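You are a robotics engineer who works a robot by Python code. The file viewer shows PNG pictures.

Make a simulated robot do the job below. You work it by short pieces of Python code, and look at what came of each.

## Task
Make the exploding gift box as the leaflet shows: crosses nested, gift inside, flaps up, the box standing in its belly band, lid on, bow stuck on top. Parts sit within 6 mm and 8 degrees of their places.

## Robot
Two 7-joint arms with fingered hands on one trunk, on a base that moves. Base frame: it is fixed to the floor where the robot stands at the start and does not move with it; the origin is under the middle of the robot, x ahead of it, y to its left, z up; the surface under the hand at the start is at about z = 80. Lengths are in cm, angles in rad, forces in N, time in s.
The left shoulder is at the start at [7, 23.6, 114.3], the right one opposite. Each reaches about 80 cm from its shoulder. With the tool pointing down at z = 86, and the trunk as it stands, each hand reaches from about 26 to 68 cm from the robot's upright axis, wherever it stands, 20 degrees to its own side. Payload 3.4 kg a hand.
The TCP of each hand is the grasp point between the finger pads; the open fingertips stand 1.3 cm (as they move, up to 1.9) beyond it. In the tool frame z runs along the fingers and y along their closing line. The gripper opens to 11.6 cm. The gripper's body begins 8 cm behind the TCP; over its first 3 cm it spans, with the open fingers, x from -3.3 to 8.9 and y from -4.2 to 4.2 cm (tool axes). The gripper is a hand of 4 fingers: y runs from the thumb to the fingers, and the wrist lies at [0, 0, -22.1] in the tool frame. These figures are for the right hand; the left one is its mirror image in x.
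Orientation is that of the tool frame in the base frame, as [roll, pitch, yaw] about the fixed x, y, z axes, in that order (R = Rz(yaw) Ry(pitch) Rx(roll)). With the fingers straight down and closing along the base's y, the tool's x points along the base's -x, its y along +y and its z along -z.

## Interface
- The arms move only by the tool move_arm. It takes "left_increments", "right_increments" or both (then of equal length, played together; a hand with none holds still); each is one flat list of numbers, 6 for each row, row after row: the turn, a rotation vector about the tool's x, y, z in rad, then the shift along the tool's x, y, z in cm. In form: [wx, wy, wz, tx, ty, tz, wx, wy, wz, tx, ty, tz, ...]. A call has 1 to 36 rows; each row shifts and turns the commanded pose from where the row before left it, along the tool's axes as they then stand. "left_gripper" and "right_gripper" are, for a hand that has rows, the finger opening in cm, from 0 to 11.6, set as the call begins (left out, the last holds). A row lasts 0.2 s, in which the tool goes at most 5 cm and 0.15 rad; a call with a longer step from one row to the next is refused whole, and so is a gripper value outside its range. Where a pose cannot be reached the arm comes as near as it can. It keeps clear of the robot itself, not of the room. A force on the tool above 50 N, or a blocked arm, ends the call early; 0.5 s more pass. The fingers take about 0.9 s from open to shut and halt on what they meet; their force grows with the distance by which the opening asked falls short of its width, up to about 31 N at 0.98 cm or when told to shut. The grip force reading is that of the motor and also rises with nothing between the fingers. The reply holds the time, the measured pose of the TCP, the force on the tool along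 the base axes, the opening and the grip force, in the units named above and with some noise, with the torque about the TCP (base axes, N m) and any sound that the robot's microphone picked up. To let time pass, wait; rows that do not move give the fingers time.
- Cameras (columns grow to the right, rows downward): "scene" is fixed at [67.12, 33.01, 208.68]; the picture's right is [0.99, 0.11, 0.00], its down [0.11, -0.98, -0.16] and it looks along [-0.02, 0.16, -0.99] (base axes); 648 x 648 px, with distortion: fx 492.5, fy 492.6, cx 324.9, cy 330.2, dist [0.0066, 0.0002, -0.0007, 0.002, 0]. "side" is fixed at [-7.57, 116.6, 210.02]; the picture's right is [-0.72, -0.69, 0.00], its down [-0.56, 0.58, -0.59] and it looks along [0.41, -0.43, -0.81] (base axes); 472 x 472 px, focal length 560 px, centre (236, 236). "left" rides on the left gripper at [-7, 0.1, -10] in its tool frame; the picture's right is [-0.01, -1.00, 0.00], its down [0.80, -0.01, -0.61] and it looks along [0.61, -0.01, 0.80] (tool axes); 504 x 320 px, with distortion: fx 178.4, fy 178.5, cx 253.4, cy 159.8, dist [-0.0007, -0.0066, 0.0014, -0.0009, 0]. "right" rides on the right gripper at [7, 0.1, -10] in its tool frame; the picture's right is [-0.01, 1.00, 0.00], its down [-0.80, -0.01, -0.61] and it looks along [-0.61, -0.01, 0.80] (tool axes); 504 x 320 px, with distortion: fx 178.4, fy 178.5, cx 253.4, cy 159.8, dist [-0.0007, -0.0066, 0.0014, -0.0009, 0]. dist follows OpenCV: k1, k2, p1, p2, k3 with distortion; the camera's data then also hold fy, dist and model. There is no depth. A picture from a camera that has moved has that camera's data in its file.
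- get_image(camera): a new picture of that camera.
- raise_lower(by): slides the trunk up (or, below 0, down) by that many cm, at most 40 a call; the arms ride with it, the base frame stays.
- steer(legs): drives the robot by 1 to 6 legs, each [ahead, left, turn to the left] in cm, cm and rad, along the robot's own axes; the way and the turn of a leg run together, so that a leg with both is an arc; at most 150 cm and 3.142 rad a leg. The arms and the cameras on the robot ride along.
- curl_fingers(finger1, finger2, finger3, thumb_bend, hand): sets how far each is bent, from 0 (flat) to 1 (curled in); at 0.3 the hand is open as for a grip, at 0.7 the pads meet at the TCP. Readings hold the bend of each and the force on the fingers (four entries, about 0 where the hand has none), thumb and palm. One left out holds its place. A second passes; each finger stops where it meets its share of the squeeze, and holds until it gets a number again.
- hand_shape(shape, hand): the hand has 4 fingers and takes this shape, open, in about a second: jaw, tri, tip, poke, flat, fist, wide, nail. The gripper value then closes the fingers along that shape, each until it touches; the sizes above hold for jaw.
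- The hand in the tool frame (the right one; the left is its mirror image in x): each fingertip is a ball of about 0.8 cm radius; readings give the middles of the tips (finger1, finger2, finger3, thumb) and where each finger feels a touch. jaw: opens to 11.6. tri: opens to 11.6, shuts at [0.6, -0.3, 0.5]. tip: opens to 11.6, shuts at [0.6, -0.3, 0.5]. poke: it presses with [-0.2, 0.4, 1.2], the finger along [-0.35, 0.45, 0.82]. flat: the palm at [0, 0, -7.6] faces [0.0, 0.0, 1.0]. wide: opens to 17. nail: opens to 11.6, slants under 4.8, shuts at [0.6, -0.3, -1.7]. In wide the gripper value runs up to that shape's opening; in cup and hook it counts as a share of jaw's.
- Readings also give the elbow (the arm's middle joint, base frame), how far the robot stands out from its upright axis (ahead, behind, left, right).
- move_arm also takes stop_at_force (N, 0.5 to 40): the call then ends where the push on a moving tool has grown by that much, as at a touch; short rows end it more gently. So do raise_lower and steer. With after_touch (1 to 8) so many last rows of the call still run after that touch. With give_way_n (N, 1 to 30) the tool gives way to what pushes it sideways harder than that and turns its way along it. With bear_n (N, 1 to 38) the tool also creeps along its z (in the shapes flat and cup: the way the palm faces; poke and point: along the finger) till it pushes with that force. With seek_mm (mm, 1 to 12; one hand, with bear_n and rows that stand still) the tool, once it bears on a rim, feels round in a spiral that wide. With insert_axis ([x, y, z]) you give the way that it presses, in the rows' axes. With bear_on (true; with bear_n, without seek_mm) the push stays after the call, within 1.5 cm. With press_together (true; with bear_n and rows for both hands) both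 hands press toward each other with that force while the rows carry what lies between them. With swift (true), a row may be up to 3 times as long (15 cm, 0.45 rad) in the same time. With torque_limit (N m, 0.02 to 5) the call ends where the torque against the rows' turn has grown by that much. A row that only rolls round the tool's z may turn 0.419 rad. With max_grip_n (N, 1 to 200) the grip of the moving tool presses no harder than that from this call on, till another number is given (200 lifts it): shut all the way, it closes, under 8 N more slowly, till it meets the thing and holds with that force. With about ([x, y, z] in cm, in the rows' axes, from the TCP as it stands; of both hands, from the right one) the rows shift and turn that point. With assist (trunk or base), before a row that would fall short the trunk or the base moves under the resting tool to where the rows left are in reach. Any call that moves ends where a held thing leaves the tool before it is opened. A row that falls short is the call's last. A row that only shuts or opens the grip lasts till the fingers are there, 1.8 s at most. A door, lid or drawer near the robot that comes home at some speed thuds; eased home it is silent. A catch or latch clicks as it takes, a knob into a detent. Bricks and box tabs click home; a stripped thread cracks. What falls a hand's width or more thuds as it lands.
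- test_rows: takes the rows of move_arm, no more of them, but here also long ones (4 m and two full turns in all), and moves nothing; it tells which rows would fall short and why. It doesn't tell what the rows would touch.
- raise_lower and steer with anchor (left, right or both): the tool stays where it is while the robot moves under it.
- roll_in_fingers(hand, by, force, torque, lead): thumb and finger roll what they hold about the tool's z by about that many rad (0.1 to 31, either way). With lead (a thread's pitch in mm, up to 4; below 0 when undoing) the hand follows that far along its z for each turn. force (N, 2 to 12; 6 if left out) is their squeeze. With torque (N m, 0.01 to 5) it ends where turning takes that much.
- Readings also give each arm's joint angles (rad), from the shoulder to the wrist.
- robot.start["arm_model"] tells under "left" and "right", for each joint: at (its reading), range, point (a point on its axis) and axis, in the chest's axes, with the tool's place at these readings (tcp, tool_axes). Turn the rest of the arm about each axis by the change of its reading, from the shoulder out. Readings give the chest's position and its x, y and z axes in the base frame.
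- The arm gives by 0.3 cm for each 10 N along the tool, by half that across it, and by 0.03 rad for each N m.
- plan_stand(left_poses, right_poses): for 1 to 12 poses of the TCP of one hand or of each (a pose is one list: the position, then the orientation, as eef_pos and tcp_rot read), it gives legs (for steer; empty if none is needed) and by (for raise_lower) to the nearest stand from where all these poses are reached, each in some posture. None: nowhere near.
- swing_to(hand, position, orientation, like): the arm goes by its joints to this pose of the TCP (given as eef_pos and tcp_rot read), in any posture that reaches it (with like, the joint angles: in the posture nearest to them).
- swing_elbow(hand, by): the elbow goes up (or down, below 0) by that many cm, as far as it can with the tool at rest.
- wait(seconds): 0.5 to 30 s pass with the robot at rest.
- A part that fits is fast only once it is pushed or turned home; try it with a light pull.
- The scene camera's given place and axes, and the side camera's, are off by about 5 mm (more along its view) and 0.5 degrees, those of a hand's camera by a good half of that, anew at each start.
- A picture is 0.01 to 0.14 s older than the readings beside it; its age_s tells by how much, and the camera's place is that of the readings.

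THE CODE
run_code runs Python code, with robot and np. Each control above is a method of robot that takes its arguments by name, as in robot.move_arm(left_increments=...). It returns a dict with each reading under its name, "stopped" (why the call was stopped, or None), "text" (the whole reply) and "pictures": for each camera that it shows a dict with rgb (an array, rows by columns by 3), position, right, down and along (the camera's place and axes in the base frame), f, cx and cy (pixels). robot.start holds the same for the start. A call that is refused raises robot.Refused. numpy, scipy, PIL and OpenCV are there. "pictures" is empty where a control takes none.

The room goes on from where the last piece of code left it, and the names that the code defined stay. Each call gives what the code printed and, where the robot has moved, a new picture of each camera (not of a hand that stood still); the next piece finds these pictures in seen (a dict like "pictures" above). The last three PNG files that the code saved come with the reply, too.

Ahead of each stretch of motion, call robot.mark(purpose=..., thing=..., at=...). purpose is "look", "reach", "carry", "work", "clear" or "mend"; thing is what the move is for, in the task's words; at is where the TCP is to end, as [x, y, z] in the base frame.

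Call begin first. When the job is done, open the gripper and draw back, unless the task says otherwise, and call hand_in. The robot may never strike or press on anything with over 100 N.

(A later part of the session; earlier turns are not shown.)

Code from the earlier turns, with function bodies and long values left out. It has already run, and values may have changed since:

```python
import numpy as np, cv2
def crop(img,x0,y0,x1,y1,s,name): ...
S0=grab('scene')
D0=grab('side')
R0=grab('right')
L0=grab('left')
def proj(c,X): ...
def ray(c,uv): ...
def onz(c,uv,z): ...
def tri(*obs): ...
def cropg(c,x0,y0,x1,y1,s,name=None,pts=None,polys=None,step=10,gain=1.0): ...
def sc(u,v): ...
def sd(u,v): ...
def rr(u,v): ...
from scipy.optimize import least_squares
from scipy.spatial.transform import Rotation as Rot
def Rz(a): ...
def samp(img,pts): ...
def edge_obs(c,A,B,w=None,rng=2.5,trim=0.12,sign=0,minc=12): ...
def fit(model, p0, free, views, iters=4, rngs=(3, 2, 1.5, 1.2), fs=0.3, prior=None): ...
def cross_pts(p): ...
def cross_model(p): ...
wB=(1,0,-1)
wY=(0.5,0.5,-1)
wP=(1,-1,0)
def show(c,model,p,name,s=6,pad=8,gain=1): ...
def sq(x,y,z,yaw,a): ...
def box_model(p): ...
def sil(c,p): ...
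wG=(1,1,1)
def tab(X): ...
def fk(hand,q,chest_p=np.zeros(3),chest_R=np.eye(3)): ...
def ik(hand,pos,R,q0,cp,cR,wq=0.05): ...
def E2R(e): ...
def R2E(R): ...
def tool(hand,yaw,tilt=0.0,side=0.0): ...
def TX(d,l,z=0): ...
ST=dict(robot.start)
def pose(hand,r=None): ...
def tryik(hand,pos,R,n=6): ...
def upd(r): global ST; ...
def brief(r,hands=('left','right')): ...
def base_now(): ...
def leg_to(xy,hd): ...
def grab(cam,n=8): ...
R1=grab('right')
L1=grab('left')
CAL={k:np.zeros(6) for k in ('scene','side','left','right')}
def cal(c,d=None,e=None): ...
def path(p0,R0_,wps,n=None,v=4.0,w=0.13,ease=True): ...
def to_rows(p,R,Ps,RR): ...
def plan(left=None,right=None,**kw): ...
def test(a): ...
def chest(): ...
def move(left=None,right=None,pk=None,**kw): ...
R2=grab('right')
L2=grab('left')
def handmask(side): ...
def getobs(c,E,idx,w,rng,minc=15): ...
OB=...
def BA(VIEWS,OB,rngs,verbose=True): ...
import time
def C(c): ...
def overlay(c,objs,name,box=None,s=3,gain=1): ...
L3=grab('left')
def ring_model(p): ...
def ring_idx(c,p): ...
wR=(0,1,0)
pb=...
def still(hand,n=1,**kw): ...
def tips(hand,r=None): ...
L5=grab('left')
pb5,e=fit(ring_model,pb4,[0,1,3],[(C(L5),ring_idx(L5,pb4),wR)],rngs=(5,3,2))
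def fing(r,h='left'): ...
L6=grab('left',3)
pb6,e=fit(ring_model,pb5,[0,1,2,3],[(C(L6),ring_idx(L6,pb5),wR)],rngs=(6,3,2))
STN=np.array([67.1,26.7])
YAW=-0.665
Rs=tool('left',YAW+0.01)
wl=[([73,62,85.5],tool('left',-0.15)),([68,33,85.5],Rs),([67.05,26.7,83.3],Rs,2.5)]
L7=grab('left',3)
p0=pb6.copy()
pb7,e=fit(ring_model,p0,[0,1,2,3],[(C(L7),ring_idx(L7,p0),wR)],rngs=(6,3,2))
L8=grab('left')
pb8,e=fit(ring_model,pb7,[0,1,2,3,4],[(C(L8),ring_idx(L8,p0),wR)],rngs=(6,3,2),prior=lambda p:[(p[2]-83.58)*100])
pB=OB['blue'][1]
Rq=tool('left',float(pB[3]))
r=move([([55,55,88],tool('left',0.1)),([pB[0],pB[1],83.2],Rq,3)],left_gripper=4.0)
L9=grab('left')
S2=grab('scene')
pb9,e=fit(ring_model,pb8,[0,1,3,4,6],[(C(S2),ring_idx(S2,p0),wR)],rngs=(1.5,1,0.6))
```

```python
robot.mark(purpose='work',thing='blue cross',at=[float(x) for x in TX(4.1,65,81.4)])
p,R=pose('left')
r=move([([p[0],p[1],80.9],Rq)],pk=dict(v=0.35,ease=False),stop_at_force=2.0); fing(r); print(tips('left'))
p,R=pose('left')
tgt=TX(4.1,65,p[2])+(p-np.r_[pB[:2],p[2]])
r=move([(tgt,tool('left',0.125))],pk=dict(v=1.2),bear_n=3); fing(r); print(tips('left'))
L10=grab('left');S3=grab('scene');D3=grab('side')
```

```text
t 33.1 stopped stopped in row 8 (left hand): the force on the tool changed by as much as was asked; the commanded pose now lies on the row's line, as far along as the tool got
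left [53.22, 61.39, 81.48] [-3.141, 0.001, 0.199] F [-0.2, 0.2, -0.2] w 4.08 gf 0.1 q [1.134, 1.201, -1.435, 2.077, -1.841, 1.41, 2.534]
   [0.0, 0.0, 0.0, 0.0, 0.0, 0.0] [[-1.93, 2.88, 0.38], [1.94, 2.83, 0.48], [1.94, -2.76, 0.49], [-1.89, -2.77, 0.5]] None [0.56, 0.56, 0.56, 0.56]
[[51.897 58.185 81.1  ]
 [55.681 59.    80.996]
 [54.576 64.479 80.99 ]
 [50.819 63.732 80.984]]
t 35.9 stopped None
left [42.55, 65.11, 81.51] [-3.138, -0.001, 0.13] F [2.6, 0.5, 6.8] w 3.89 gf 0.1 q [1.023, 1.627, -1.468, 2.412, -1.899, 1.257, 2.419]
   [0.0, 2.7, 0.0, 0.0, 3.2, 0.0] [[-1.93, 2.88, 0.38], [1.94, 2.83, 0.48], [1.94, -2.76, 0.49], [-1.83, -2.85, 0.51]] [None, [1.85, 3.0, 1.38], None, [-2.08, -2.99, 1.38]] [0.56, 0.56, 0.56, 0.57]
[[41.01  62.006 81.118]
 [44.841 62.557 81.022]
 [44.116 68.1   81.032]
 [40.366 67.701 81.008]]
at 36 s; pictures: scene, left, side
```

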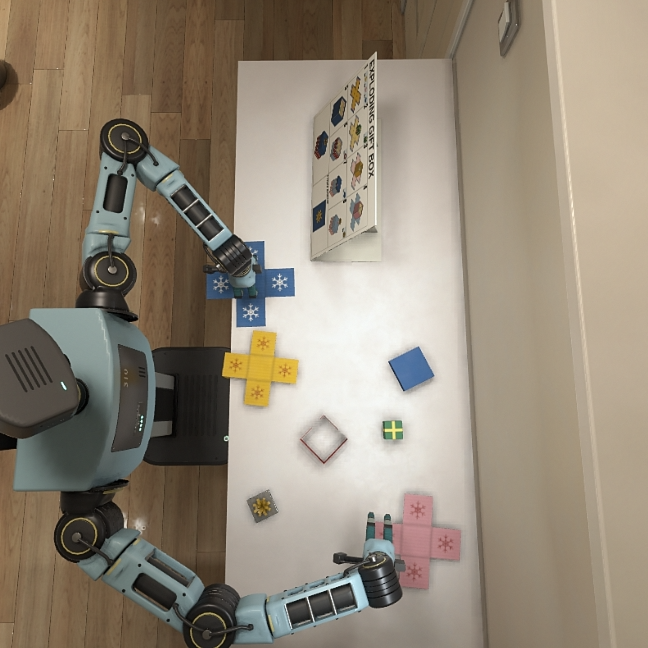

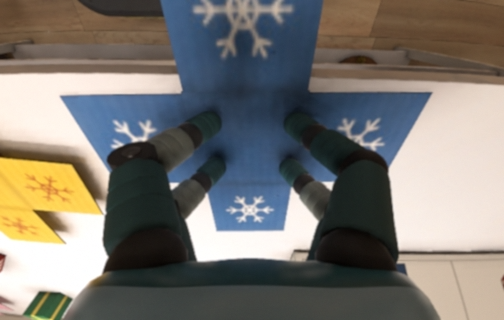

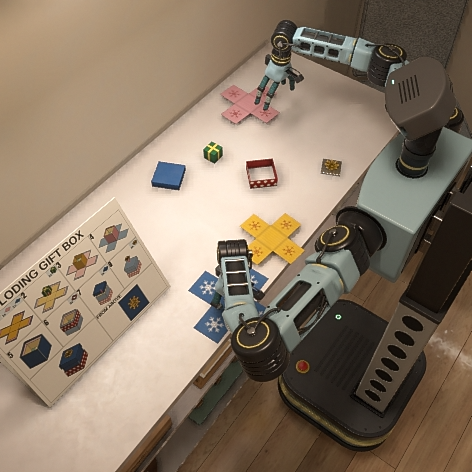

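```python
ZT=80.05
def crossf_pts(p):
    x,y,z,yaw,a,T=p[:6]; ang=p[6:10]; hb=T/3
    out=[]
    for k in range(4):
        R=Rz(yaw+k*np.pi/2); r=hb+(T-hb)*np.cos(ang[k]); h=(T-hb)*np.sin(ang[k])
        out.append([R@[hb,-a,0],R@[r,-a,h],R@[r,a,h],R@[hb,a,0]])
    out=np.array(out)
    if len(p)>10: out=out@Rot.from_rotvec([p[10],p[11],0]).as_matrix().T
    return out+[x,y,z]
def crossf_model(p):
    q=crossf_pts(p); return [(q[k][i],q[k][i+1]) for k in range(4) for i in range(3)]
p0=np.r_[42.65,65.05,80.12,0.125,pB[4],pB[5],0,0,0,0]
pq,e=fit(crossf_model,p0,[0,1,3,8],[(C(S3),[1,2,6,7,8,9,10,11,0],wB),(C(L10),[0,1,2,4,5,6,8,9,10],wB)],rngs=(8,4,2,1.5)); print(pq,e)
print(fit(crossf_model,pq,[0,1,2,3,8],[(C(L10),[0,1,2,4,5,6,8,9,10],wB)],rngs=(4,2,1.5)))
print(fit(crossf_model,pq,[0,1,3,8],[(C(S3),[1,2,6,7,8,9,10,11,0],wB)],rngs=(4,2,1.5)))
overlay(L10,[(crossf_model,pq)],'a.png',s=2.5)
Rq=tool('left',float(pq[3]))
G=np.r_[pq[:2],0]-Rz(pq[3])@[7.9,0,0]; print(G)
p,R=pose('left')
wl=[(p+[0,0,1.5],R,2),(G+[0,0,83],Rq),(G+[0,0,80.55],Rq,2)]
test(plan(wl))
cp,cR=chest()
for dz in (0,5,10,15): print(dz,ik('left',G+[0,0,80.55],Rq,np.array(ST['left_joint angles']),cp+[0,0,dz],cR))
```

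```text
[42.855 64.645 80.12   0.155  3.828 11.731  0.     0.     0.119  0.   ] (391, 0.567)
(array([42.767, 64.606, 80.38 ,  0.154,  3.828, 11.731,  0.   ,  0.   ,  0.052,  0.   ]), (236, 0.102))
(array([43.034, 64.659, 80.12 ,  0.157,  3.828, 11.731,  0.   ,  0.   ,  0.02 ,  0.   ]), (172, 0.128))
[35.05  63.424  0.   ]
5 rows: left hand would fall short: row 2, 3 (row 2: joint 4 at its end (1 is at the shoulder); short by 0.5 cm and 0.0 rad; the last pose is in reach with the trunk moved by 5.0 cm; with assist the robot looks for a place from which the rows are in reach)
left fingertips at the last pose, as now bent (base frame): [[33.6, 60.4, 80.0], [37.3, 60.9, 79.9], [36.5, 66.5, 79.9], [32.8, 65.9, 79.9]]
0 (array([-0.262,  2.009, -0.494,  2.493, -1.883,  0.778,  2.582]), np.float64(2.8971441535470386))
5 (array([ 0.578,  1.697, -1.419,  2.493, -2.234,  1.011,  2.606]), np.float64(0.19063545068516563))
10 (array([ 0.761,  1.562, -1.726,  2.357, -2.369,  0.955,  2.665]), np.float64(0.0001657456502303416))
15 (array([ 0.666,  1.423, -1.731,  2.191, -2.458,  0.878,  2.723]), np.float64(0.00019676238000622352))
at 36 s; pictures: scene, side, a.png
```

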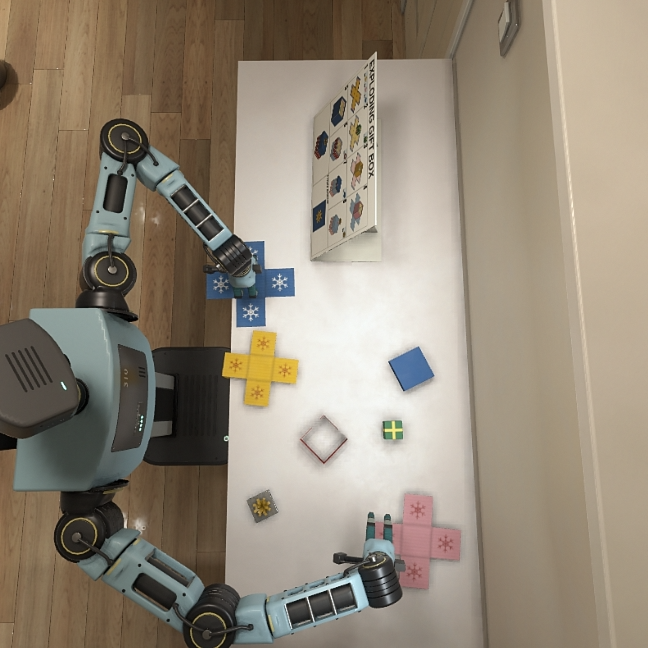

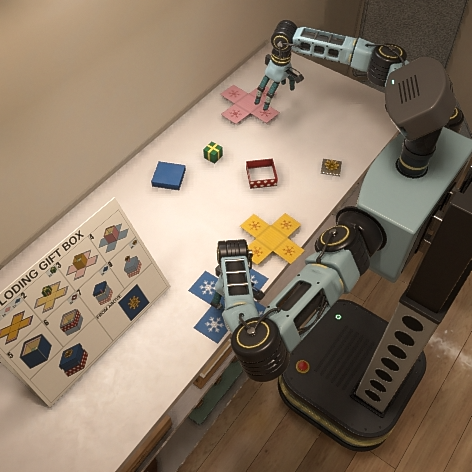

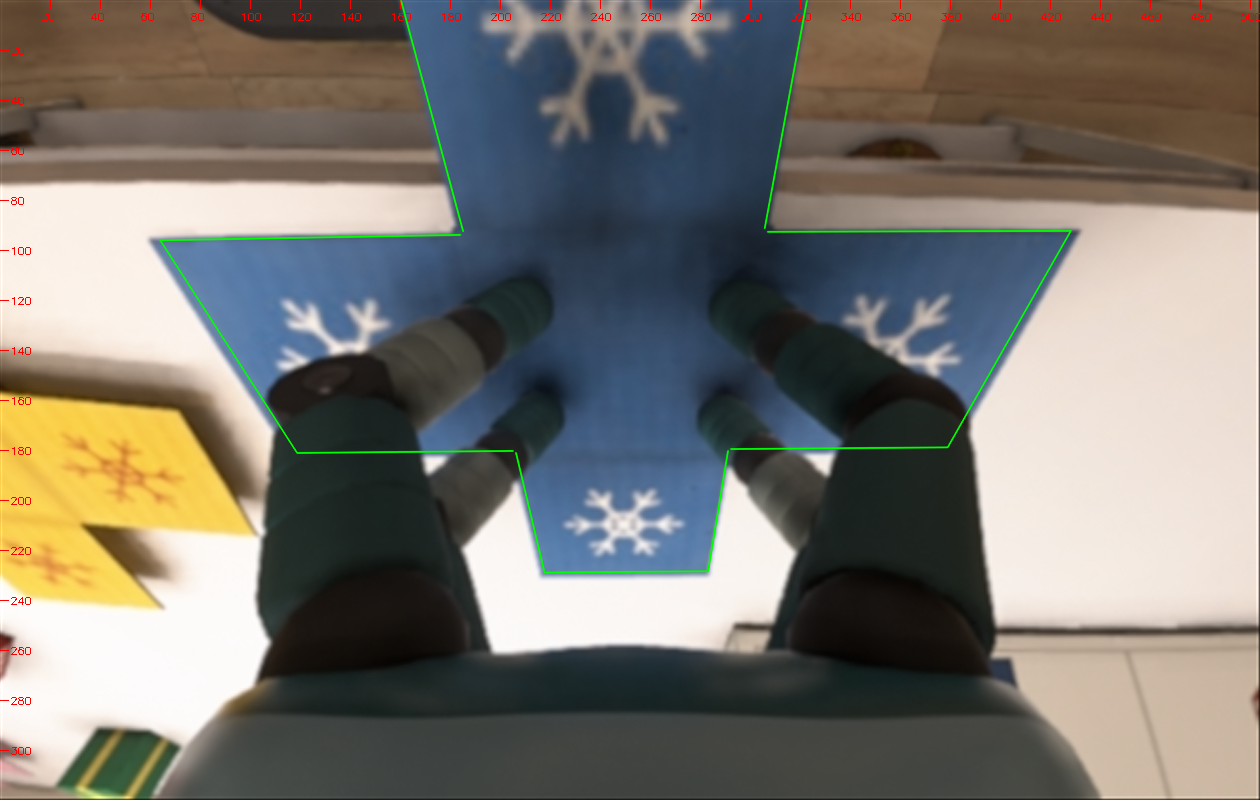

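```python
def colmask(c):
    im=c['f32']; r,g,b=im[...,0],im[...,1],im[...,2]
    m=((g>r*1.15)&(g>b*0.88)&(g<110)&(b<g*1.2)&(r<70))|((np.abs(r-g)<14)&(np.abs(g-b)<16)&(g<120)&(g>0)&False)
    return m
def mkmask(c,polys):
    m=np.zeros(c['rgb'].shape[:2],np.uint8)
    for pl in polys: cv2.fillPoly(m,[np.int32(pl)],1)
    c['mask']=m
M4=[[[55,320],[100,260],[102,150],[150,135],[200,107],[226,112],[228,175],[190,215],[198,254],[305,254],[315,215],[275,170],[280,110],[310,108],[345,130],[394,155],[402,265],[446,320]]]
mkmask(L10,M4); mkmask(L9,M4)
M10=[[[55,320],[98,260],[82,152],[120,135],[140,106],[176,106],[190,155],[186,200],[195,254],[305,254],[316,205],[316,156],[328,109],[364,109],[414,165],[406,265],[446,320]]]
for c in (L3,L5,L8): mkmask(c,M10)
mkmask(S3,[[[195,255],[215,225],[250,235],[262,262],[260,300],[228,300],[198,276]]])
# general adjustment
PAR={}; 
def P_(name,val,sig=None): PAR[name]=[np.array(val,float),None if sig is None else (np.array(val,float),np.array(sig,float))]
for o in ('blue','yellow','pink'):
    P_(o,OB[o][1][:4]); P_(o+'_d',OB[o][1][4:6]); P_(o+'_f',np.zeros(4),[.03]*4)
P_('blue2',pq[:4]); P_('blue2_f',np.zeros(4),[.03]*4)
P_('lid',OB['lid'][1]); P_('gift',OB['gift'][1]); P_('band',pb[:4]); P_('band2',pb8[:4]); P_('band_d',pb[4:7]); P_('zt',[80.07],[0.05])
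def mk(o,P):
    if o in('blue','yellow','pink','blue2'): return crossf_model,np.r_[P[o],P[o.rstrip('2')+'_d'],P[o+'_f']]
    if o in('lid','gift'): return box_model,P[o]
    return ring_model,np.r_[P[o],P['band_d']]
WW={'blue':wB,'blue2':wB,'yellow':wY,'pink':wP,'lid':wG,'gift':wG,'band':wR,'band2':wR}
def cons(P):
    zt=P['zt'][0]
    return np.array([P['blue'][2]-zt-0.06,P['blue2'][2]-zt-0.06,P['lid'][2]-P['lid'][5]-zt,P['gift'][2]-P['gift'][5]-zt,P['band'][2]-P['band_d'][1]-zt,P['band2'][2]-P['band_d'][1]-zt])/0.03
from scipy.sparse import lil_matrix
def BA2(VIEWS,rngs):
    for k in CAL:
        if 'cal_'+k not in PAR:
            P_('cal_'+k,np.zeros(6),np.r_[.5,.5,.8,.009,.009,.009]*(1 if k in('scene','side') else 0.55)); PAR['cal_'+k][0]=CAL[k].copy()
    for vi,(c,_) in enumerate(VIEWS):
        if c['name'] in('left','right') and 'e%d'%vi not in PAR: P_('e%d'%vi,np.zeros(6),[.05,.05,.05,.002,.002,.002])
    names=list(PAR); sl={}; k=0
    for n in names: sl[n]=slice(k,k+len(PAR[n][0])); k+=len(PAR[n][0])
    for rng in rngs:
        P={n:PAR[n][0] for n in names}; blocks=[]
        for vi,(c,os_) in enumerate(VIEWS):
            for o in os_:
                m,p=mk(o,P); idx=sil(c,p)[0] if m is box_model else ring_idx(c,p) if m is ring_model else None
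                ob=getobs(c,m(p),idx,WW[o],rng)
                if ob: blocks.append((vi,o,np.concatenate([[x[0]]*len(x[1]) for x in ob]),np.concatenate([x[1] for x in ob]),np.concatenate([x[2] for x in ob]),np.concatenate([[x[3]]*len(x[1]) for x in ob]),np.concatenate([[len(x[1])**-.5]*len(x[1]) for x in ob])))
        def bres(b,P):
            vi,o,ii,ts,pt,nn,w=b; c=VIEWS[vi][0]; m,p=mk(o,P); E=np.array(m(p))[ii]
            return ((proj(cal(c,P['cal_'+c['name']],P.get('e%d'%vi)),E[:,0]+ts[:,None]*(E[:,1]-E[:,0]))-pt)*nn).sum(1)
        for it in range(3):
            Hh=np.eye(k)*1e-6; g=np.zeros(k); cost=0
            def add(f,deps,wt):
                nonlocal cost
                r0=f(P); w=wt(r0); J=[];ix=[]
                for n in deps:
                    for j in range(len(P[n])):
                        Q=dict(P); Q[n]=P[n].copy(); Q[n][j]+=1e-5; J.append((f(Q)-r0)/1e-5); ix.append(sl[n].start+j)
                J=np.array(J).T*w[:,None]; Hh[np.ix_(ix,ix)]+=J.T@J; g[ix]+=J.T@(r0*w); cost+=((r0*w)**2).sum()
            for b in blocks:
                vi,o=b[:2]; deps=[n for n in {o,o.rstrip('2')+'_d',o+'_f','cal_'+VIEWS[vi][0]['name'],'e%d'%vi} if n in P]
                add(lambda Q:bres(b,Q),deps,lambda r:b[6]/0.15/np.sqrt(1+(r/(0.2*rng))**2))
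            add(cons,[n for n in names if not n.startswith(('e','cal_'))],lambda r:np.ones(len(r)))
            for n in names:
                if PAR[n][1] is not None: add(lambda Q:(Q[n]-PAR[n][1][0])/PAR[n][1][1],[n],lambda r:np.ones(len(r)))
            dx=-np.linalg.solve(Hh,g); P={n:P[n]+dx[sl[n]] for n in names}
        for n in names: PAR[n][0]=P[n]
        for kk in CAL: CAL[kk]=P['cal_'+kk]
        for vi,(c,_) in enumerate(VIEWS):
            if 'e%d'%vi in P: c['e']=P['e%d'%vi]
    sd_=np.sqrt(np.diag(np.linalg.inv(Hh))); print('cost',cost)
    for n in names: print(n,P[n],sd_[sl[n]] if not n.startswith('e') else '')
    print([(b[0],b[1],round(float(np.median(np.abs(bres(b,P)))),2)) for b in blocks])
V2=[(S0,['blue','yellow','pink','lid','gift','band']),(D0,['blue','yellow','pink','lid','gift']),(R0,['yellow','pink','band','blue']),(R1,['blue','pink','lid','gift','yellow']),
       (R2,['pink','gift']),(L0,['blue','yellow']),(L1,['blue','yellow']),(L2,['blue','band','lid']),(L3,['band']),(L8,['band2']),(L9,['blue','yellow']),(L10,['blue2','yellow']),(S3,['blue2']),(D3,['band2'])]
t=time.time();BA2(V2,(5,3,2,1.5));print(time.time()-t)
```

```text
cost 197.59022927463502
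blue [53.105 61.218 80.151  0.205] [0.039 0.032 0.054 0.001]
blue_d [ 3.853 11.755] [0.006 0.015]
blue_f [-0.002  0.004  0.004 -0.001] [0.005 0.004 0.008 0.004]
yellow [48.945 42.414 81.293  0.014] [0.042 0.038 0.057 0.001]
yellow_d [3.09  9.595] [0.006 0.014]
yellow_f [-0.002  0.001  0.011 -0.   ] [0.003 0.003 0.008 0.005]
pink [92.458  5.046 81.355  0.024] [0.099 0.105 0.13  0.002]
pink_d [ 3.5   10.708] [0.015 0.033]
pink_f [-0.007 -0.001  0.001 -0.002] [0.015 0.013 0.013 0.016]
blue2 [42.98  64.629 80.161  0.154] [0.044 0.037 0.055 0.002]
blue2_f [-0.004  0.002  0.032 -0.004] [0.005 0.005 0.011 0.004]
lid [87.64  46.702 82.311  0.582  4.28   2.218] [0.063 0.059 0.068 0.005 0.012 0.046]
gift [84.214 30.768 84.022  0.141  2.153  3.922] [0.064 0.064 0.06  0.009 0.008 0.026]
band [80.047 65.822 83.47  -0.108] [0.055 0.05  0.059 0.004]
band2 [67.358 26.501 83.473 -0.664] [0.059 0.058 0.06  0.004]
band_d [4.176 3.388 0.056] [0.013 0.028 0.014]
zt [80.091] [0.049]
cal_scene [ 0.257 -0.021  0.273  0.002 -0.004 -0.001] [0.325 0.32  0.156 0.002 0.002 0.001]
cal_side [ 0.011  0.049 -0.637 -0.004  0.001 -0.006] [0.263 0.263 0.212 0.002 0.002 0.001]
cal_left [ 0.037  0.041 -0.063 -0.004  0.004 -0.005] [0.036 0.054 0.053 0.001 0.001 0.001]
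cal_right [ 0.158 -0.048  0.425 -0.     0.     0.002] [0.077 0.081 0.073 0.002 0.002 0.002]
e2 [ 0.019 -0.011 -0.039  0.001  0.001  0.001] 
e3 [-0.006 -0.005  0.027  0.    -0.    -0.001] 
e4 [-0.007  0.015  0.018 -0.001 -0.001  0.001] 
e5 [ 0.011  0.016 -0.011 -0.     0.001 -0.001] 
e6 [ 0.017  0.026 -0.04  -0.     0.001 -0.   ] 
e7 [-0.047 -0.032 -0.068  0.001 -0.001 -0.002] 
e8 [ 0.05  -0.045 -0.021  0.001  0.001  0.   ] 
e9 [-0.009 -0.006 -0.013 -0.001 -0.    -0.   ] 
e10 [-0.013  0.03   0.032 -0.001 -0.     0.001] 
e11 [-0.005  0.012  0.121 -0.    -0.     0.   ] 
[(0, 'blue', 0.09), (0, 'yellow', 0.06), (0, 'pink', 0.05), (0, 'lid', 0.13), (0, 'gift', 0.29), (0, 'band', 0.18), (1, 'blue', 0.11), (1, 'yellow', 0.11), (1, 'pink', 0.04), (1, 'lid', 0.13), (1, 'gift', 0.09), (2, 'yellow', 0.06), (2, 'band', 0.15), (2, 'blue', 0.05), (3, 'blue', 0.05), (3, 'lid', 0.06), (3, 'gift', 0.09), (3, 'yellow', 0.06), (4, 'gift', 0.06), (5, 'blue', 0.14), (5, 'yellow', 0.08), (6, 'blue', 0.18), (6, 'yellow', 0.09), (7, 'blue', 0.06), (7, 'band', 0.16), (7, 'lid', 0.08), (8, 'band', 0.09), (9, 'band2', 0.09), (10, 'blue', 0.12), (10, 'yellow', 0.13), (11, 'blue2', 0.07), (11, 'yellow', 0.08), (12, 'blue2', 0.1), (13, 'band2', 0.14)]
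5.1992504596710205
at 36 s; pictures: none, as the robot has not moved
```

```python
robot.mark(purpose='reach',thing='blue cross',at=[35.1,63.4,80.7])
r=upd(robot.raise_lower(by=10)); brief(r)
L11=grab('left');S4=grab('scene'); mkmask(L11,M4)
def mview(c,o_model,p0,free,w,idx=None,rngs=(6,3,2,1.2),prior=None):
    """fit to several masked, calibrated views; c: list of cams"""
    p=np.array(p0,float); free=list(free)
    for rng in rngs:
        E=o_model(p); obs=[]
        for cc in c:
            ix=idx(cc,p) if callable(idx) else idx
            obs+=[(C(cc),)+x for x in getobs(cc,E,ix,w,rng)]
        def res(q):
            pp=p.copy(); pp[free]=q; E=o_model(pp)
            r=[(proj(cc,E[i][0]+ts[:,None]*(E[i][1]-E[i][0]))-pt)@nn for cc,i,ts,pt,nn in obs]
            if prior is not None: r.append(np.array(prior(pp)))
            return np.concatenate(r)
        s=least_squares(res,p[free],loss='cauchy',f_scale=0.2*rng); p[free]=s.x
    r=res(s.x); return p,(len(r),round(float(np.median(np.abs(r))),3))
pq=np.r_[PAR['blue2'][0],PAR['blue_d'][0],0,0,0,0]
print(mview([L11],crossf_model,pq,[0,1,3,8],wB))
print(mview([S4],crossf_model,pq,[0,1,3,8],wB))
pq,e=mview([L11,S4],crossf_model,pq,[0,1,3,8],wB);print(pq,e)
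Rq=tool('left',float(pq[3]))
G=np.r_[pq[:2],0]-Rz(pq[3])@[8.0,0,0]; print(G)
wl=[(G+[0,0,84],Rq),(G+[0,0,82.2],Rq,2)]
test(plan(wl+[(G+[0,0,80.6],Rq,2)]))
```

```text
t 37.8 stopped None
left [42.57, 64.85, 91.21] [-3.14, 0.0, 0.131] F [0.0, -0.4, 1.0] w 4.06 gf 0.2 q [1.012, 1.627, -1.463, 2.412, -1.901, 1.253, 2.421]
right [81.93, 4.67, 101.0] [3.137, 0.079, -3.119] F [0.8, 0.2, 0.6] w 11.6 gf 0.1 q [1.492, 0.709, -1.456, 1.012, -1.681, 1.518, 1.969]
(array([42.994, 64.632, 80.161,  0.153,  3.853, 11.755,  0.   ,  0.   ,  0.086,  0.   ]), (208, 0.091))
(array([42.968, 64.629, 80.161,  0.151,  3.853, 11.755,  0.   ,  0.   ,  0.042,  0.   ]), (196, 0.05))
[42.991 64.629 80.161  0.153  3.853 11.755  0.     0.     0.073  0.   ] (404, 0.1)
[35.084 63.412  0.   ]
6 rows: every row is in reach
left fingertips at the last pose, as now bent (base frame): [[33.6, 60.6, 80.3], [37.3, 61.2, 80.3], [36.5, 66.7, 80.2], [32.8, 66.2, 80.3]]
at 38 s; pictures: scene, right, left, side
```

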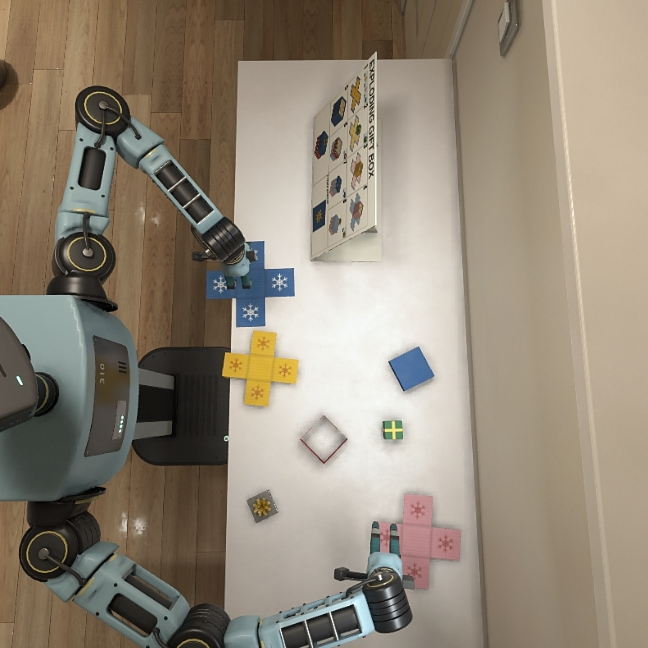

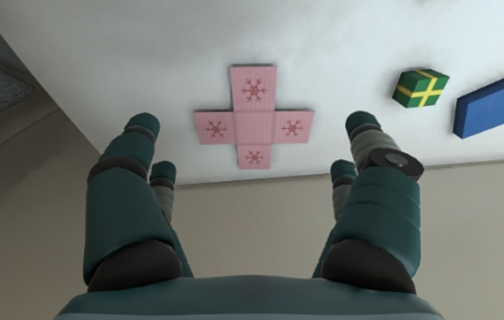

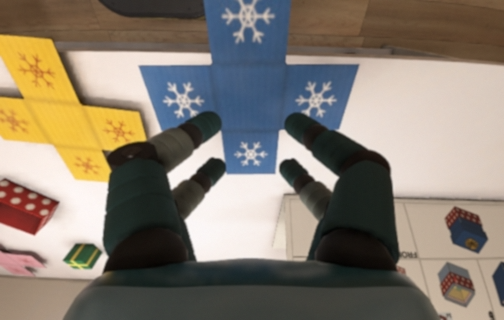

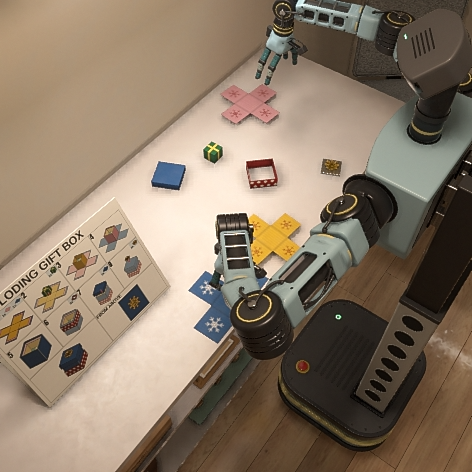

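```python
r=move([(G+[0,0,84],Rq),(G+[0,0,80.85],Rq,1.5)],left_gripper=9.8); fing(r); print(tips('left'))
L12=grab('left'); mkmask(L12,M10)
pq2,e=mview([L12],crossf_model,pq,[0,1,3,8],wB);print(pq2,e)
print(mview([L12],crossf_model,pq,[0,1,2,3,8],wB))
overlay(L12,[(crossf_model,pq2)],'a.png',s=2.5)
```

```text
t 39.5 stopped None
left [35.05, 63.79, 81.1] [-3.139, -0.002, 0.148] F [0.1, -0.3, -0.6] w 9.85 gf 0.1 q [0.744, 1.58, -1.703, 2.382, -2.377, 0.969, 2.665]
   [0.1, 0.0, 0.0, 0.1, 0.0, 0.0] [[-1.85, 5.65, 0.44], [1.96, 5.69, 0.49], [1.92, -5.69, 0.52], [-1.81, -5.68, 0.43]] None [0.36, 0.36, 0.37, 0.36]
[[34.054 57.93  80.642]
 [37.828 58.453 80.599]
 [36.111 69.702 80.599]
 [32.423 69.142 80.681]]
[42.875 64.569 80.161  0.151  3.853 11.755  0.     0.     0.013  0.   ] (132, 0.084)
(array([42.877, 64.573, 80.204,  0.152,  3.853, 11.755,  0.   ,  0.   ,  0.006,  0.   ]), (131, 0.147))
at 40 s; pictures: scene, left, side, a.png
```

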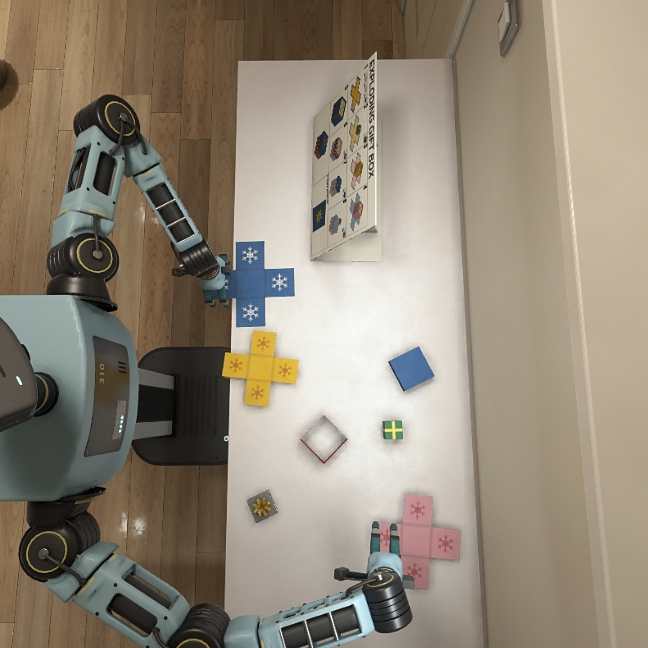

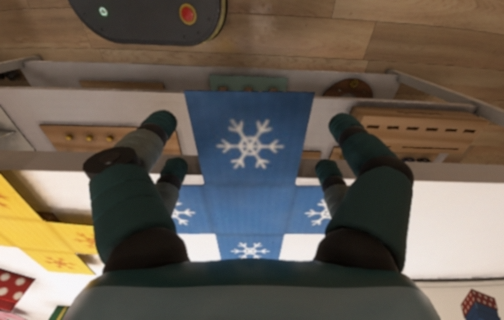

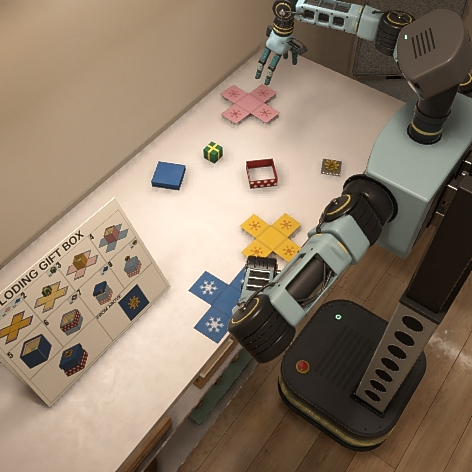

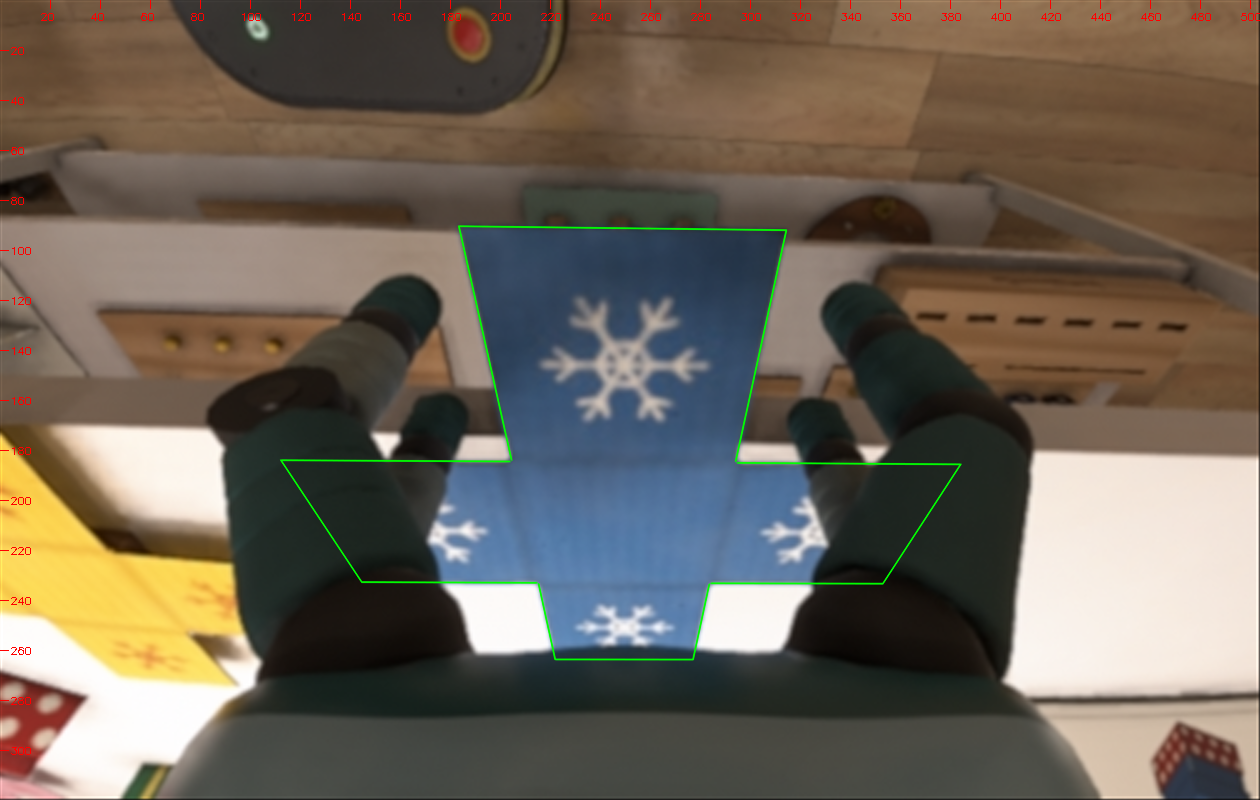

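```python
G=np.r_[pq2[:2],0]-Rz(pq2[3])@[7.95,0,0]
Rq=tool('left',float(pq2[3]))
r=move([(G+[0,0,80.58],Rq)],pk=dict(n=2)); print(G,tips('left'))
r=still('left',2,left_gripper=7.42); fing(r); print(tips('left'))
M7=[[[55,320],[98,260],[84,152],[125,135],[160,106],[194,106],[200,130],[206,160],[204,185],[186,215],[195,254],[305,254],[316,215],[298,185],[298,156],[308,109],[345,109],[410,160],[406,265],[446,320]]]
L13=grab('left'); mkmask(L13,M7)
print(mview([L13],crossf_model,pq2,[0,1,2,3,8],wB))
```

```text
t 40.5 stopped None
left [34.87, 63.25, 80.47] [3.138, 0.0, 0.156] F [0.2, -0.3, 0.6] w 9.85 gf 0.1 q [0.733, 1.559, -1.709, 2.37, -2.389, 0.96, 2.688]
[35.016 63.371  0.   ] [[33.921 57.38  80.05 ]
 [37.691 57.932 80.   ]
 [35.883 69.167 79.93 ]
 [32.2   68.578 80.02 ]]
t 42.3 stopped None
left [34.88, 63.23, 80.48] [3.138, 0.0, 0.156] F [0.3, 1.0, -0.8] w 7.52 gf 2.7 q [0.733, 1.557, -1.709, 2.37, -2.391, 0.962, 2.688]
   [0.7, 1.0, 1.0, 0.0, 0.6, 0.0] [[-1.91, 4.54, 0.5], [1.89, 4.53, 0.52], [1.95, -4.5, 0.49], [-1.87, -4.5, 0.51]] [[-1.86, 3.89, 0.32], [1.77, 3.83, 0.35], [1.9, -3.91, 0.13], [-1.87, -3.83, 0.19]] [0.44, 0.44, 0.44, 0.44]
[[33.699 58.447 79.996]
 [37.451 59.047 79.976]
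 [36.107 67.977 79.974]
 [32.334 67.383 79.954]]
(array([42.991, 64.478, 80.162,  0.169,  3.853, 11.755,  0.   ,  0.   , -0.005,  0.   ]), (65, 0.048))
at 42 s; pictures: scene, left, side
```

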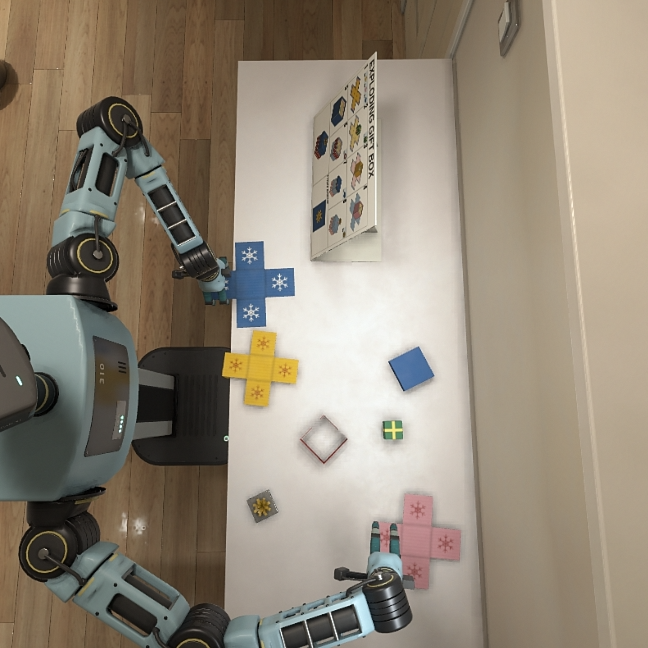

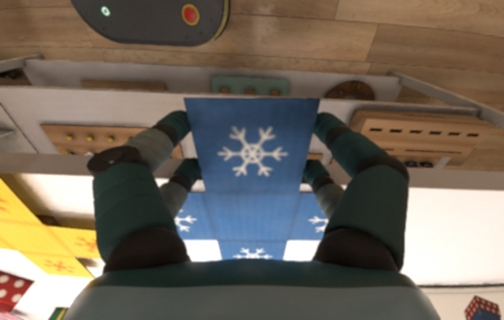

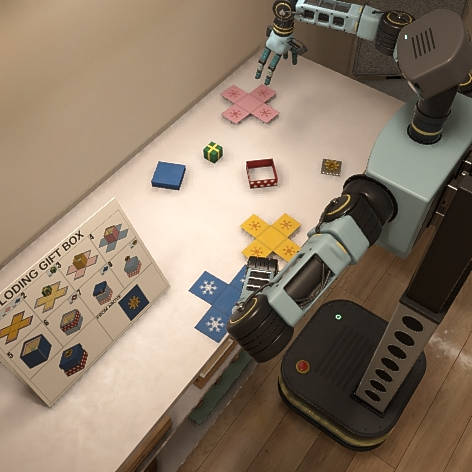

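```python
robot.mark(purpose='carry',thing='blue cross',at=[61.1,31.4,84.0])
p,R=pose('left')
r=move([(p+[0,0,2.5],R)],pk=dict(n=4)); fing(r)
L14=grab('left'); mkmask(L14,M7); S5=grab('scene'); D5=grab('side')
cropg(D5,160,210,320,330,7,'a.png')
cropg(L14,120,70,390,290,4,'b.png',gain=1.3)
```

```text
t 43.7 stopped None
left [34.98, 63.13, 82.96] [3.138, 0.0, 0.156] F [0.1, 0.0, 0.1] w 7.33 gf 4.0 q [0.757, 1.623, -1.67, 2.447, -2.332, 1.002, 2.655]
   [3.8, 3.7, 3.7, 0.1, 3.6, 0.1] [[-1.97, 4.38, 0.46], [1.85, 4.44, 0.49], [1.92, -4.36, 0.47], [-1.89, -4.4, 0.56]] [[-1.89, 3.92, 0.12], [1.89, 3.86, 0.22], [1.86, -3.89, 0.16], [-1.88, -3.9, -0.02]] [0.45, 0.45, 0.45, 0.45]
at 44 s; pictures: scene, left, side, a.png, b.png
```

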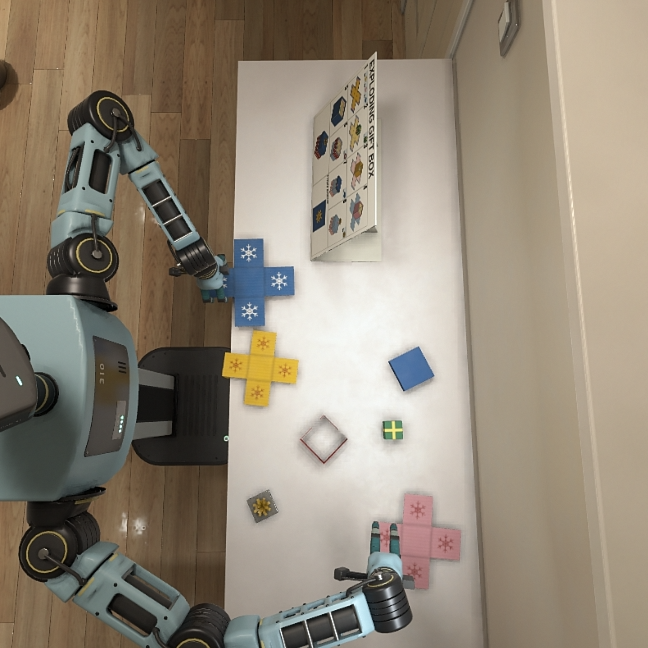

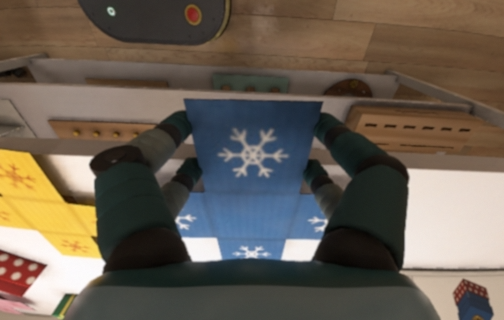

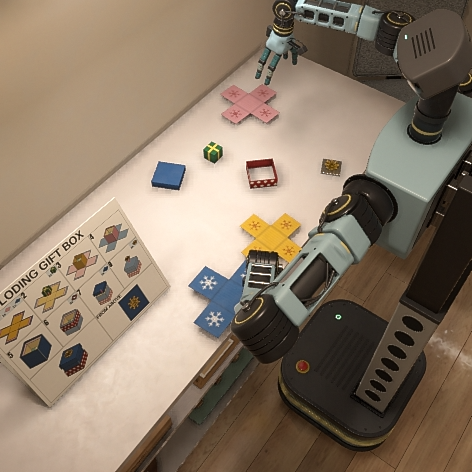

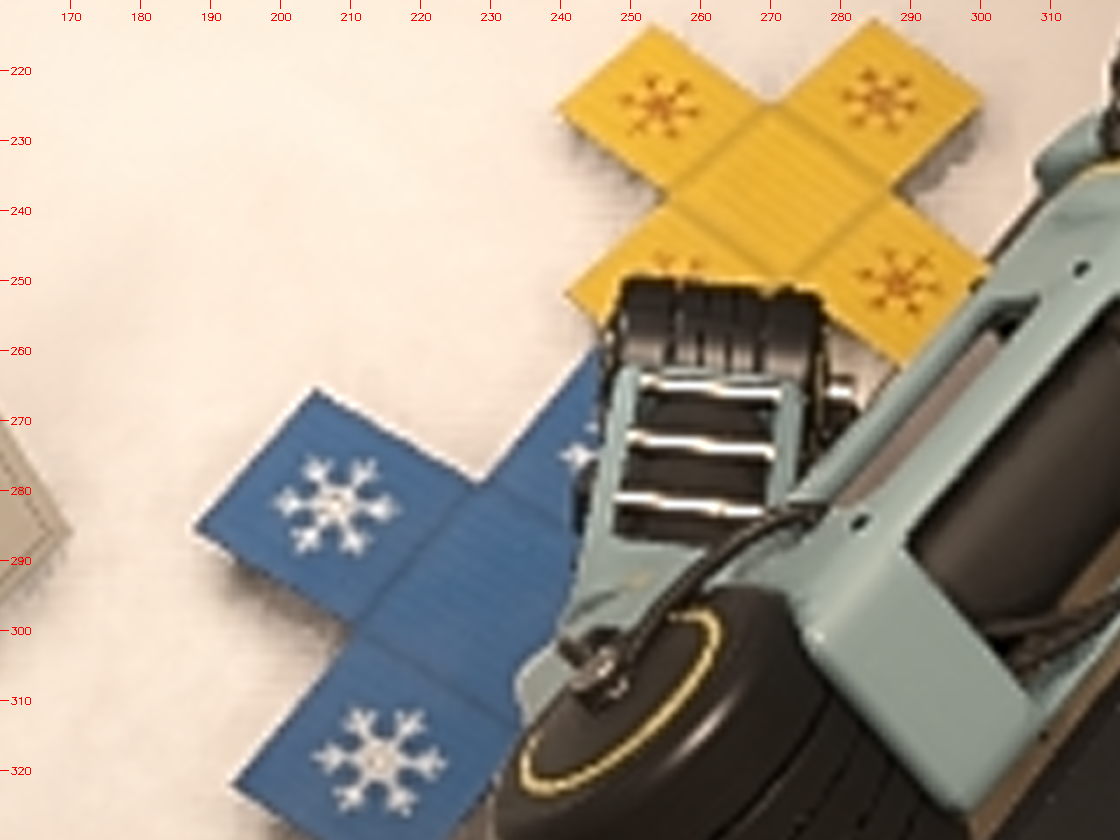

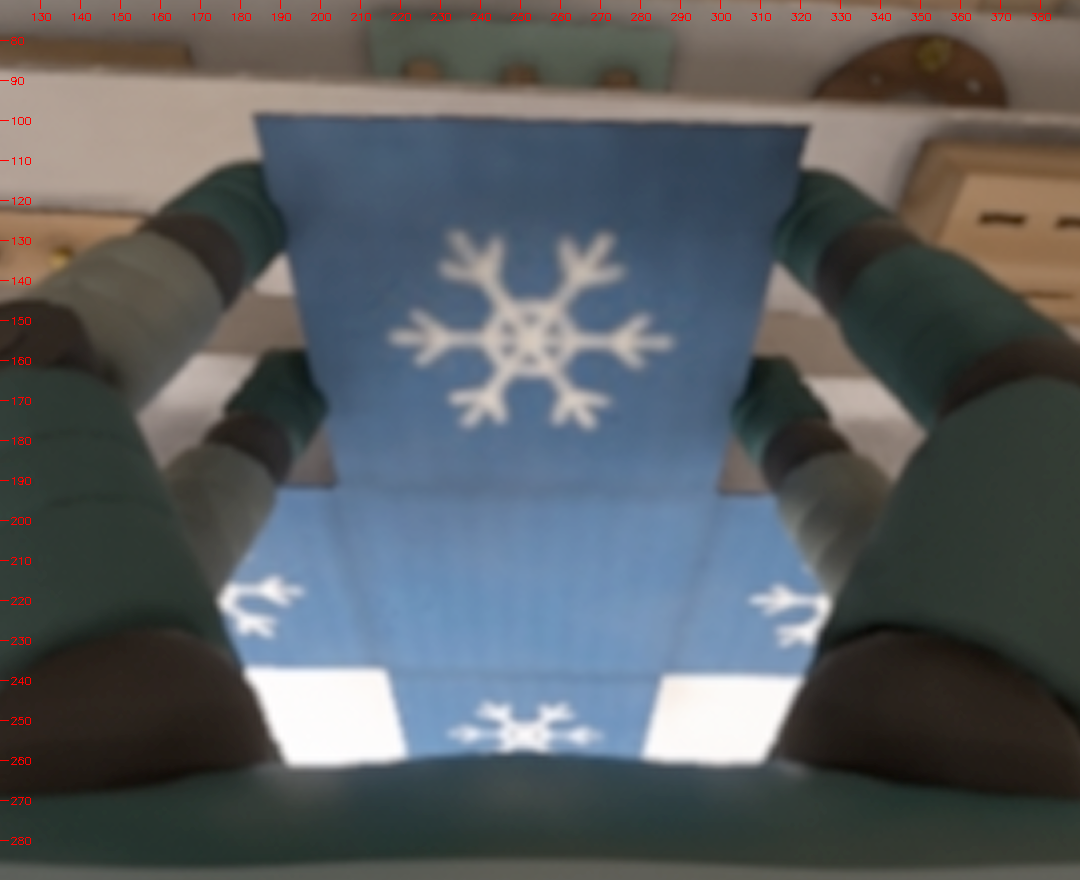

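```python
def tilt_prior(p): return list(p[6:10]/0.03*0.3)
mkmask(S5,[[[170,245],[205,230],[228,250],[232,305],[198,305]]])
mkmask(D5,[[[244,248],[300,248],[330,380],[225,380],[232,303],[242,295]]])
p0=np.r_[43.05,64.4,82.8,0.16,PAR['blue_d'][0],0,0,0,0,0,0]
ph,e=mview([L14,S5,D5],crossf_model,p0,[0,1,2,3,6,7,8,9,10,11],wB,prior=tilt_prior);print(ph,e)
print(mview([L14],crossf_model,ph,[0,1,2,3,8,10,11],wB,prior=tilt_prior))
def objT(ph):
    return ph[:3].copy(),Rot.from_rotvec([ph[10],ph[11],0]).as_matrix()@Rz(ph[3])
def inhand(hand,ph):
    p,R=pose(hand); o,Q=objT(ph); return R.T@(o-p),R.T@Q
def hand_for(ih,o,Q):
    R=Q@ih[1].T; return np.array(o)-R@ih[0],R
IH=inhand('left',ph); print(IH[0],R2E(IH[1]))
pband=np.r_[PAR['band2'][0],PAR['band_d'][0]]
print(mview([S4,S5,S2,D5,D3],ring_model,pband,[0,1,3],wR,idx=ring_idx,rngs=(1.5,1)))
tp,tR=hand_for(IH,[pband[0],pband[1],pband[2]+1.6],Rz(pband[3])); print(tp,R2E(tR))
p,R=pose('left')
wl=[(p+[1.5,-1.5,3.5],R,2.5),(tp+[-3,4,2.2],tR,3.5),(tp,tR,2)]
test(plan(wl))
```

```text
[43.078 64.461 82.556  0.156  3.853 11.755  0.018  0.003 -0.035  0.018  0.004  0.046] (376, 0.121)
(array([42.971, 64.491, 82.682,  0.156,  3.853, 11.755,  0.018,  0.003, -0.049,  0.018, -0.003,  0.067]), (72, 0.054))
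[ 8.206 -0.058  0.404] [-3.127 -0.045 -0.001]
(array([67.369, 26.573, 83.473, -0.673,  4.176,  3.388,  0.056]), (740, 0.28))
[60.854 31.522 85.107] [ 3.127 -0.045 -0.664]
16 rows: every row is in reach
left fingertips at the last pose, as now bent (base frame): [[56.6, 29.3, 84.5], [59.6, 26.9, 84.6], [65.0, 33.9, 84.5], [62.0, 36.2, 84.3]]
at 44 s; pictures: scene, side
```

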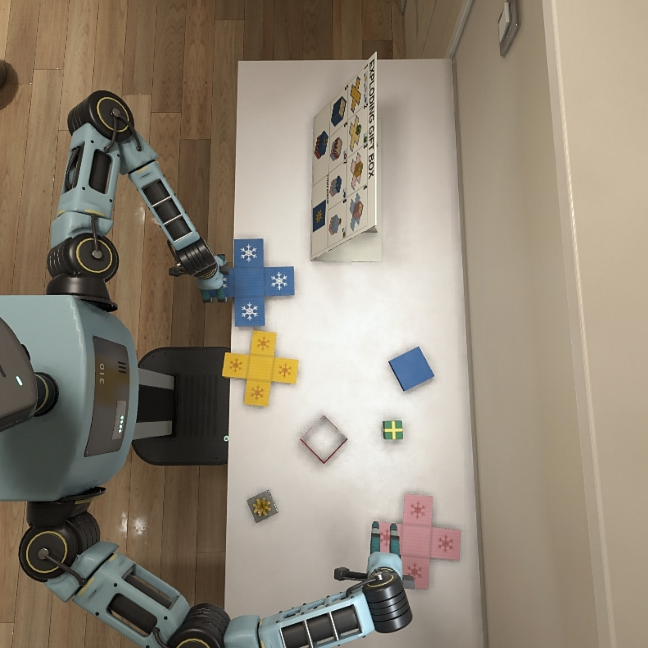

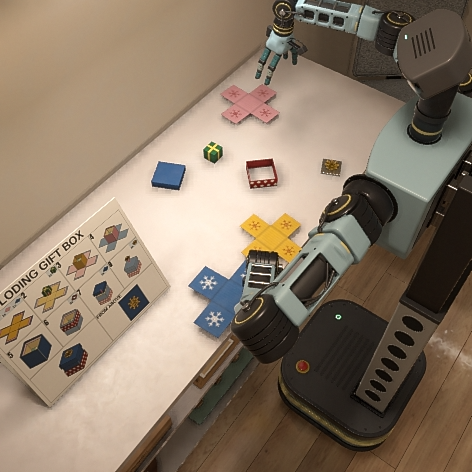

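```python
r=move(wl,max_grip_n=3.5); fing(r)
L15=grab('left'); mkmask(L15,M7); S6=grab('scene'); D6=grab('side')
cropg(S6,265,380,385,500,8,'a.png')
cropg(L15,120,70,390,290,4,'b.png',gain=1.3)
cropg(D6,215,125,315,225,9,'c.png')
```

```text
t 48.3 stopped None
left [60.66, 31.64, 84.78] [3.125, -0.04, -0.667] F [-0.4, -0.2, 0.9] w 7.26 gf 0.9 q [1.105, 0.161, -1.55, 1.405, -2.026, 1.4, 2.051]
   [1.0, 1.2, 1.3, 0.0, 1.0, 0.0] [[-1.98, 4.47, 0.49], [1.86, 4.44, 0.5], [1.89, -4.53, 0.35], [-1.89, -4.4, 0.56]] [[-1.86, 3.82, -0.13], [1.94, 3.95, 0.05], [1.86, -3.89, -0.02], [-1.95, -3.91, -0.3]] [0.45, 0.45, 0.45, 0.45]
at 48 s; pictures: scene, left, side, a.png, b.png, c.png
```

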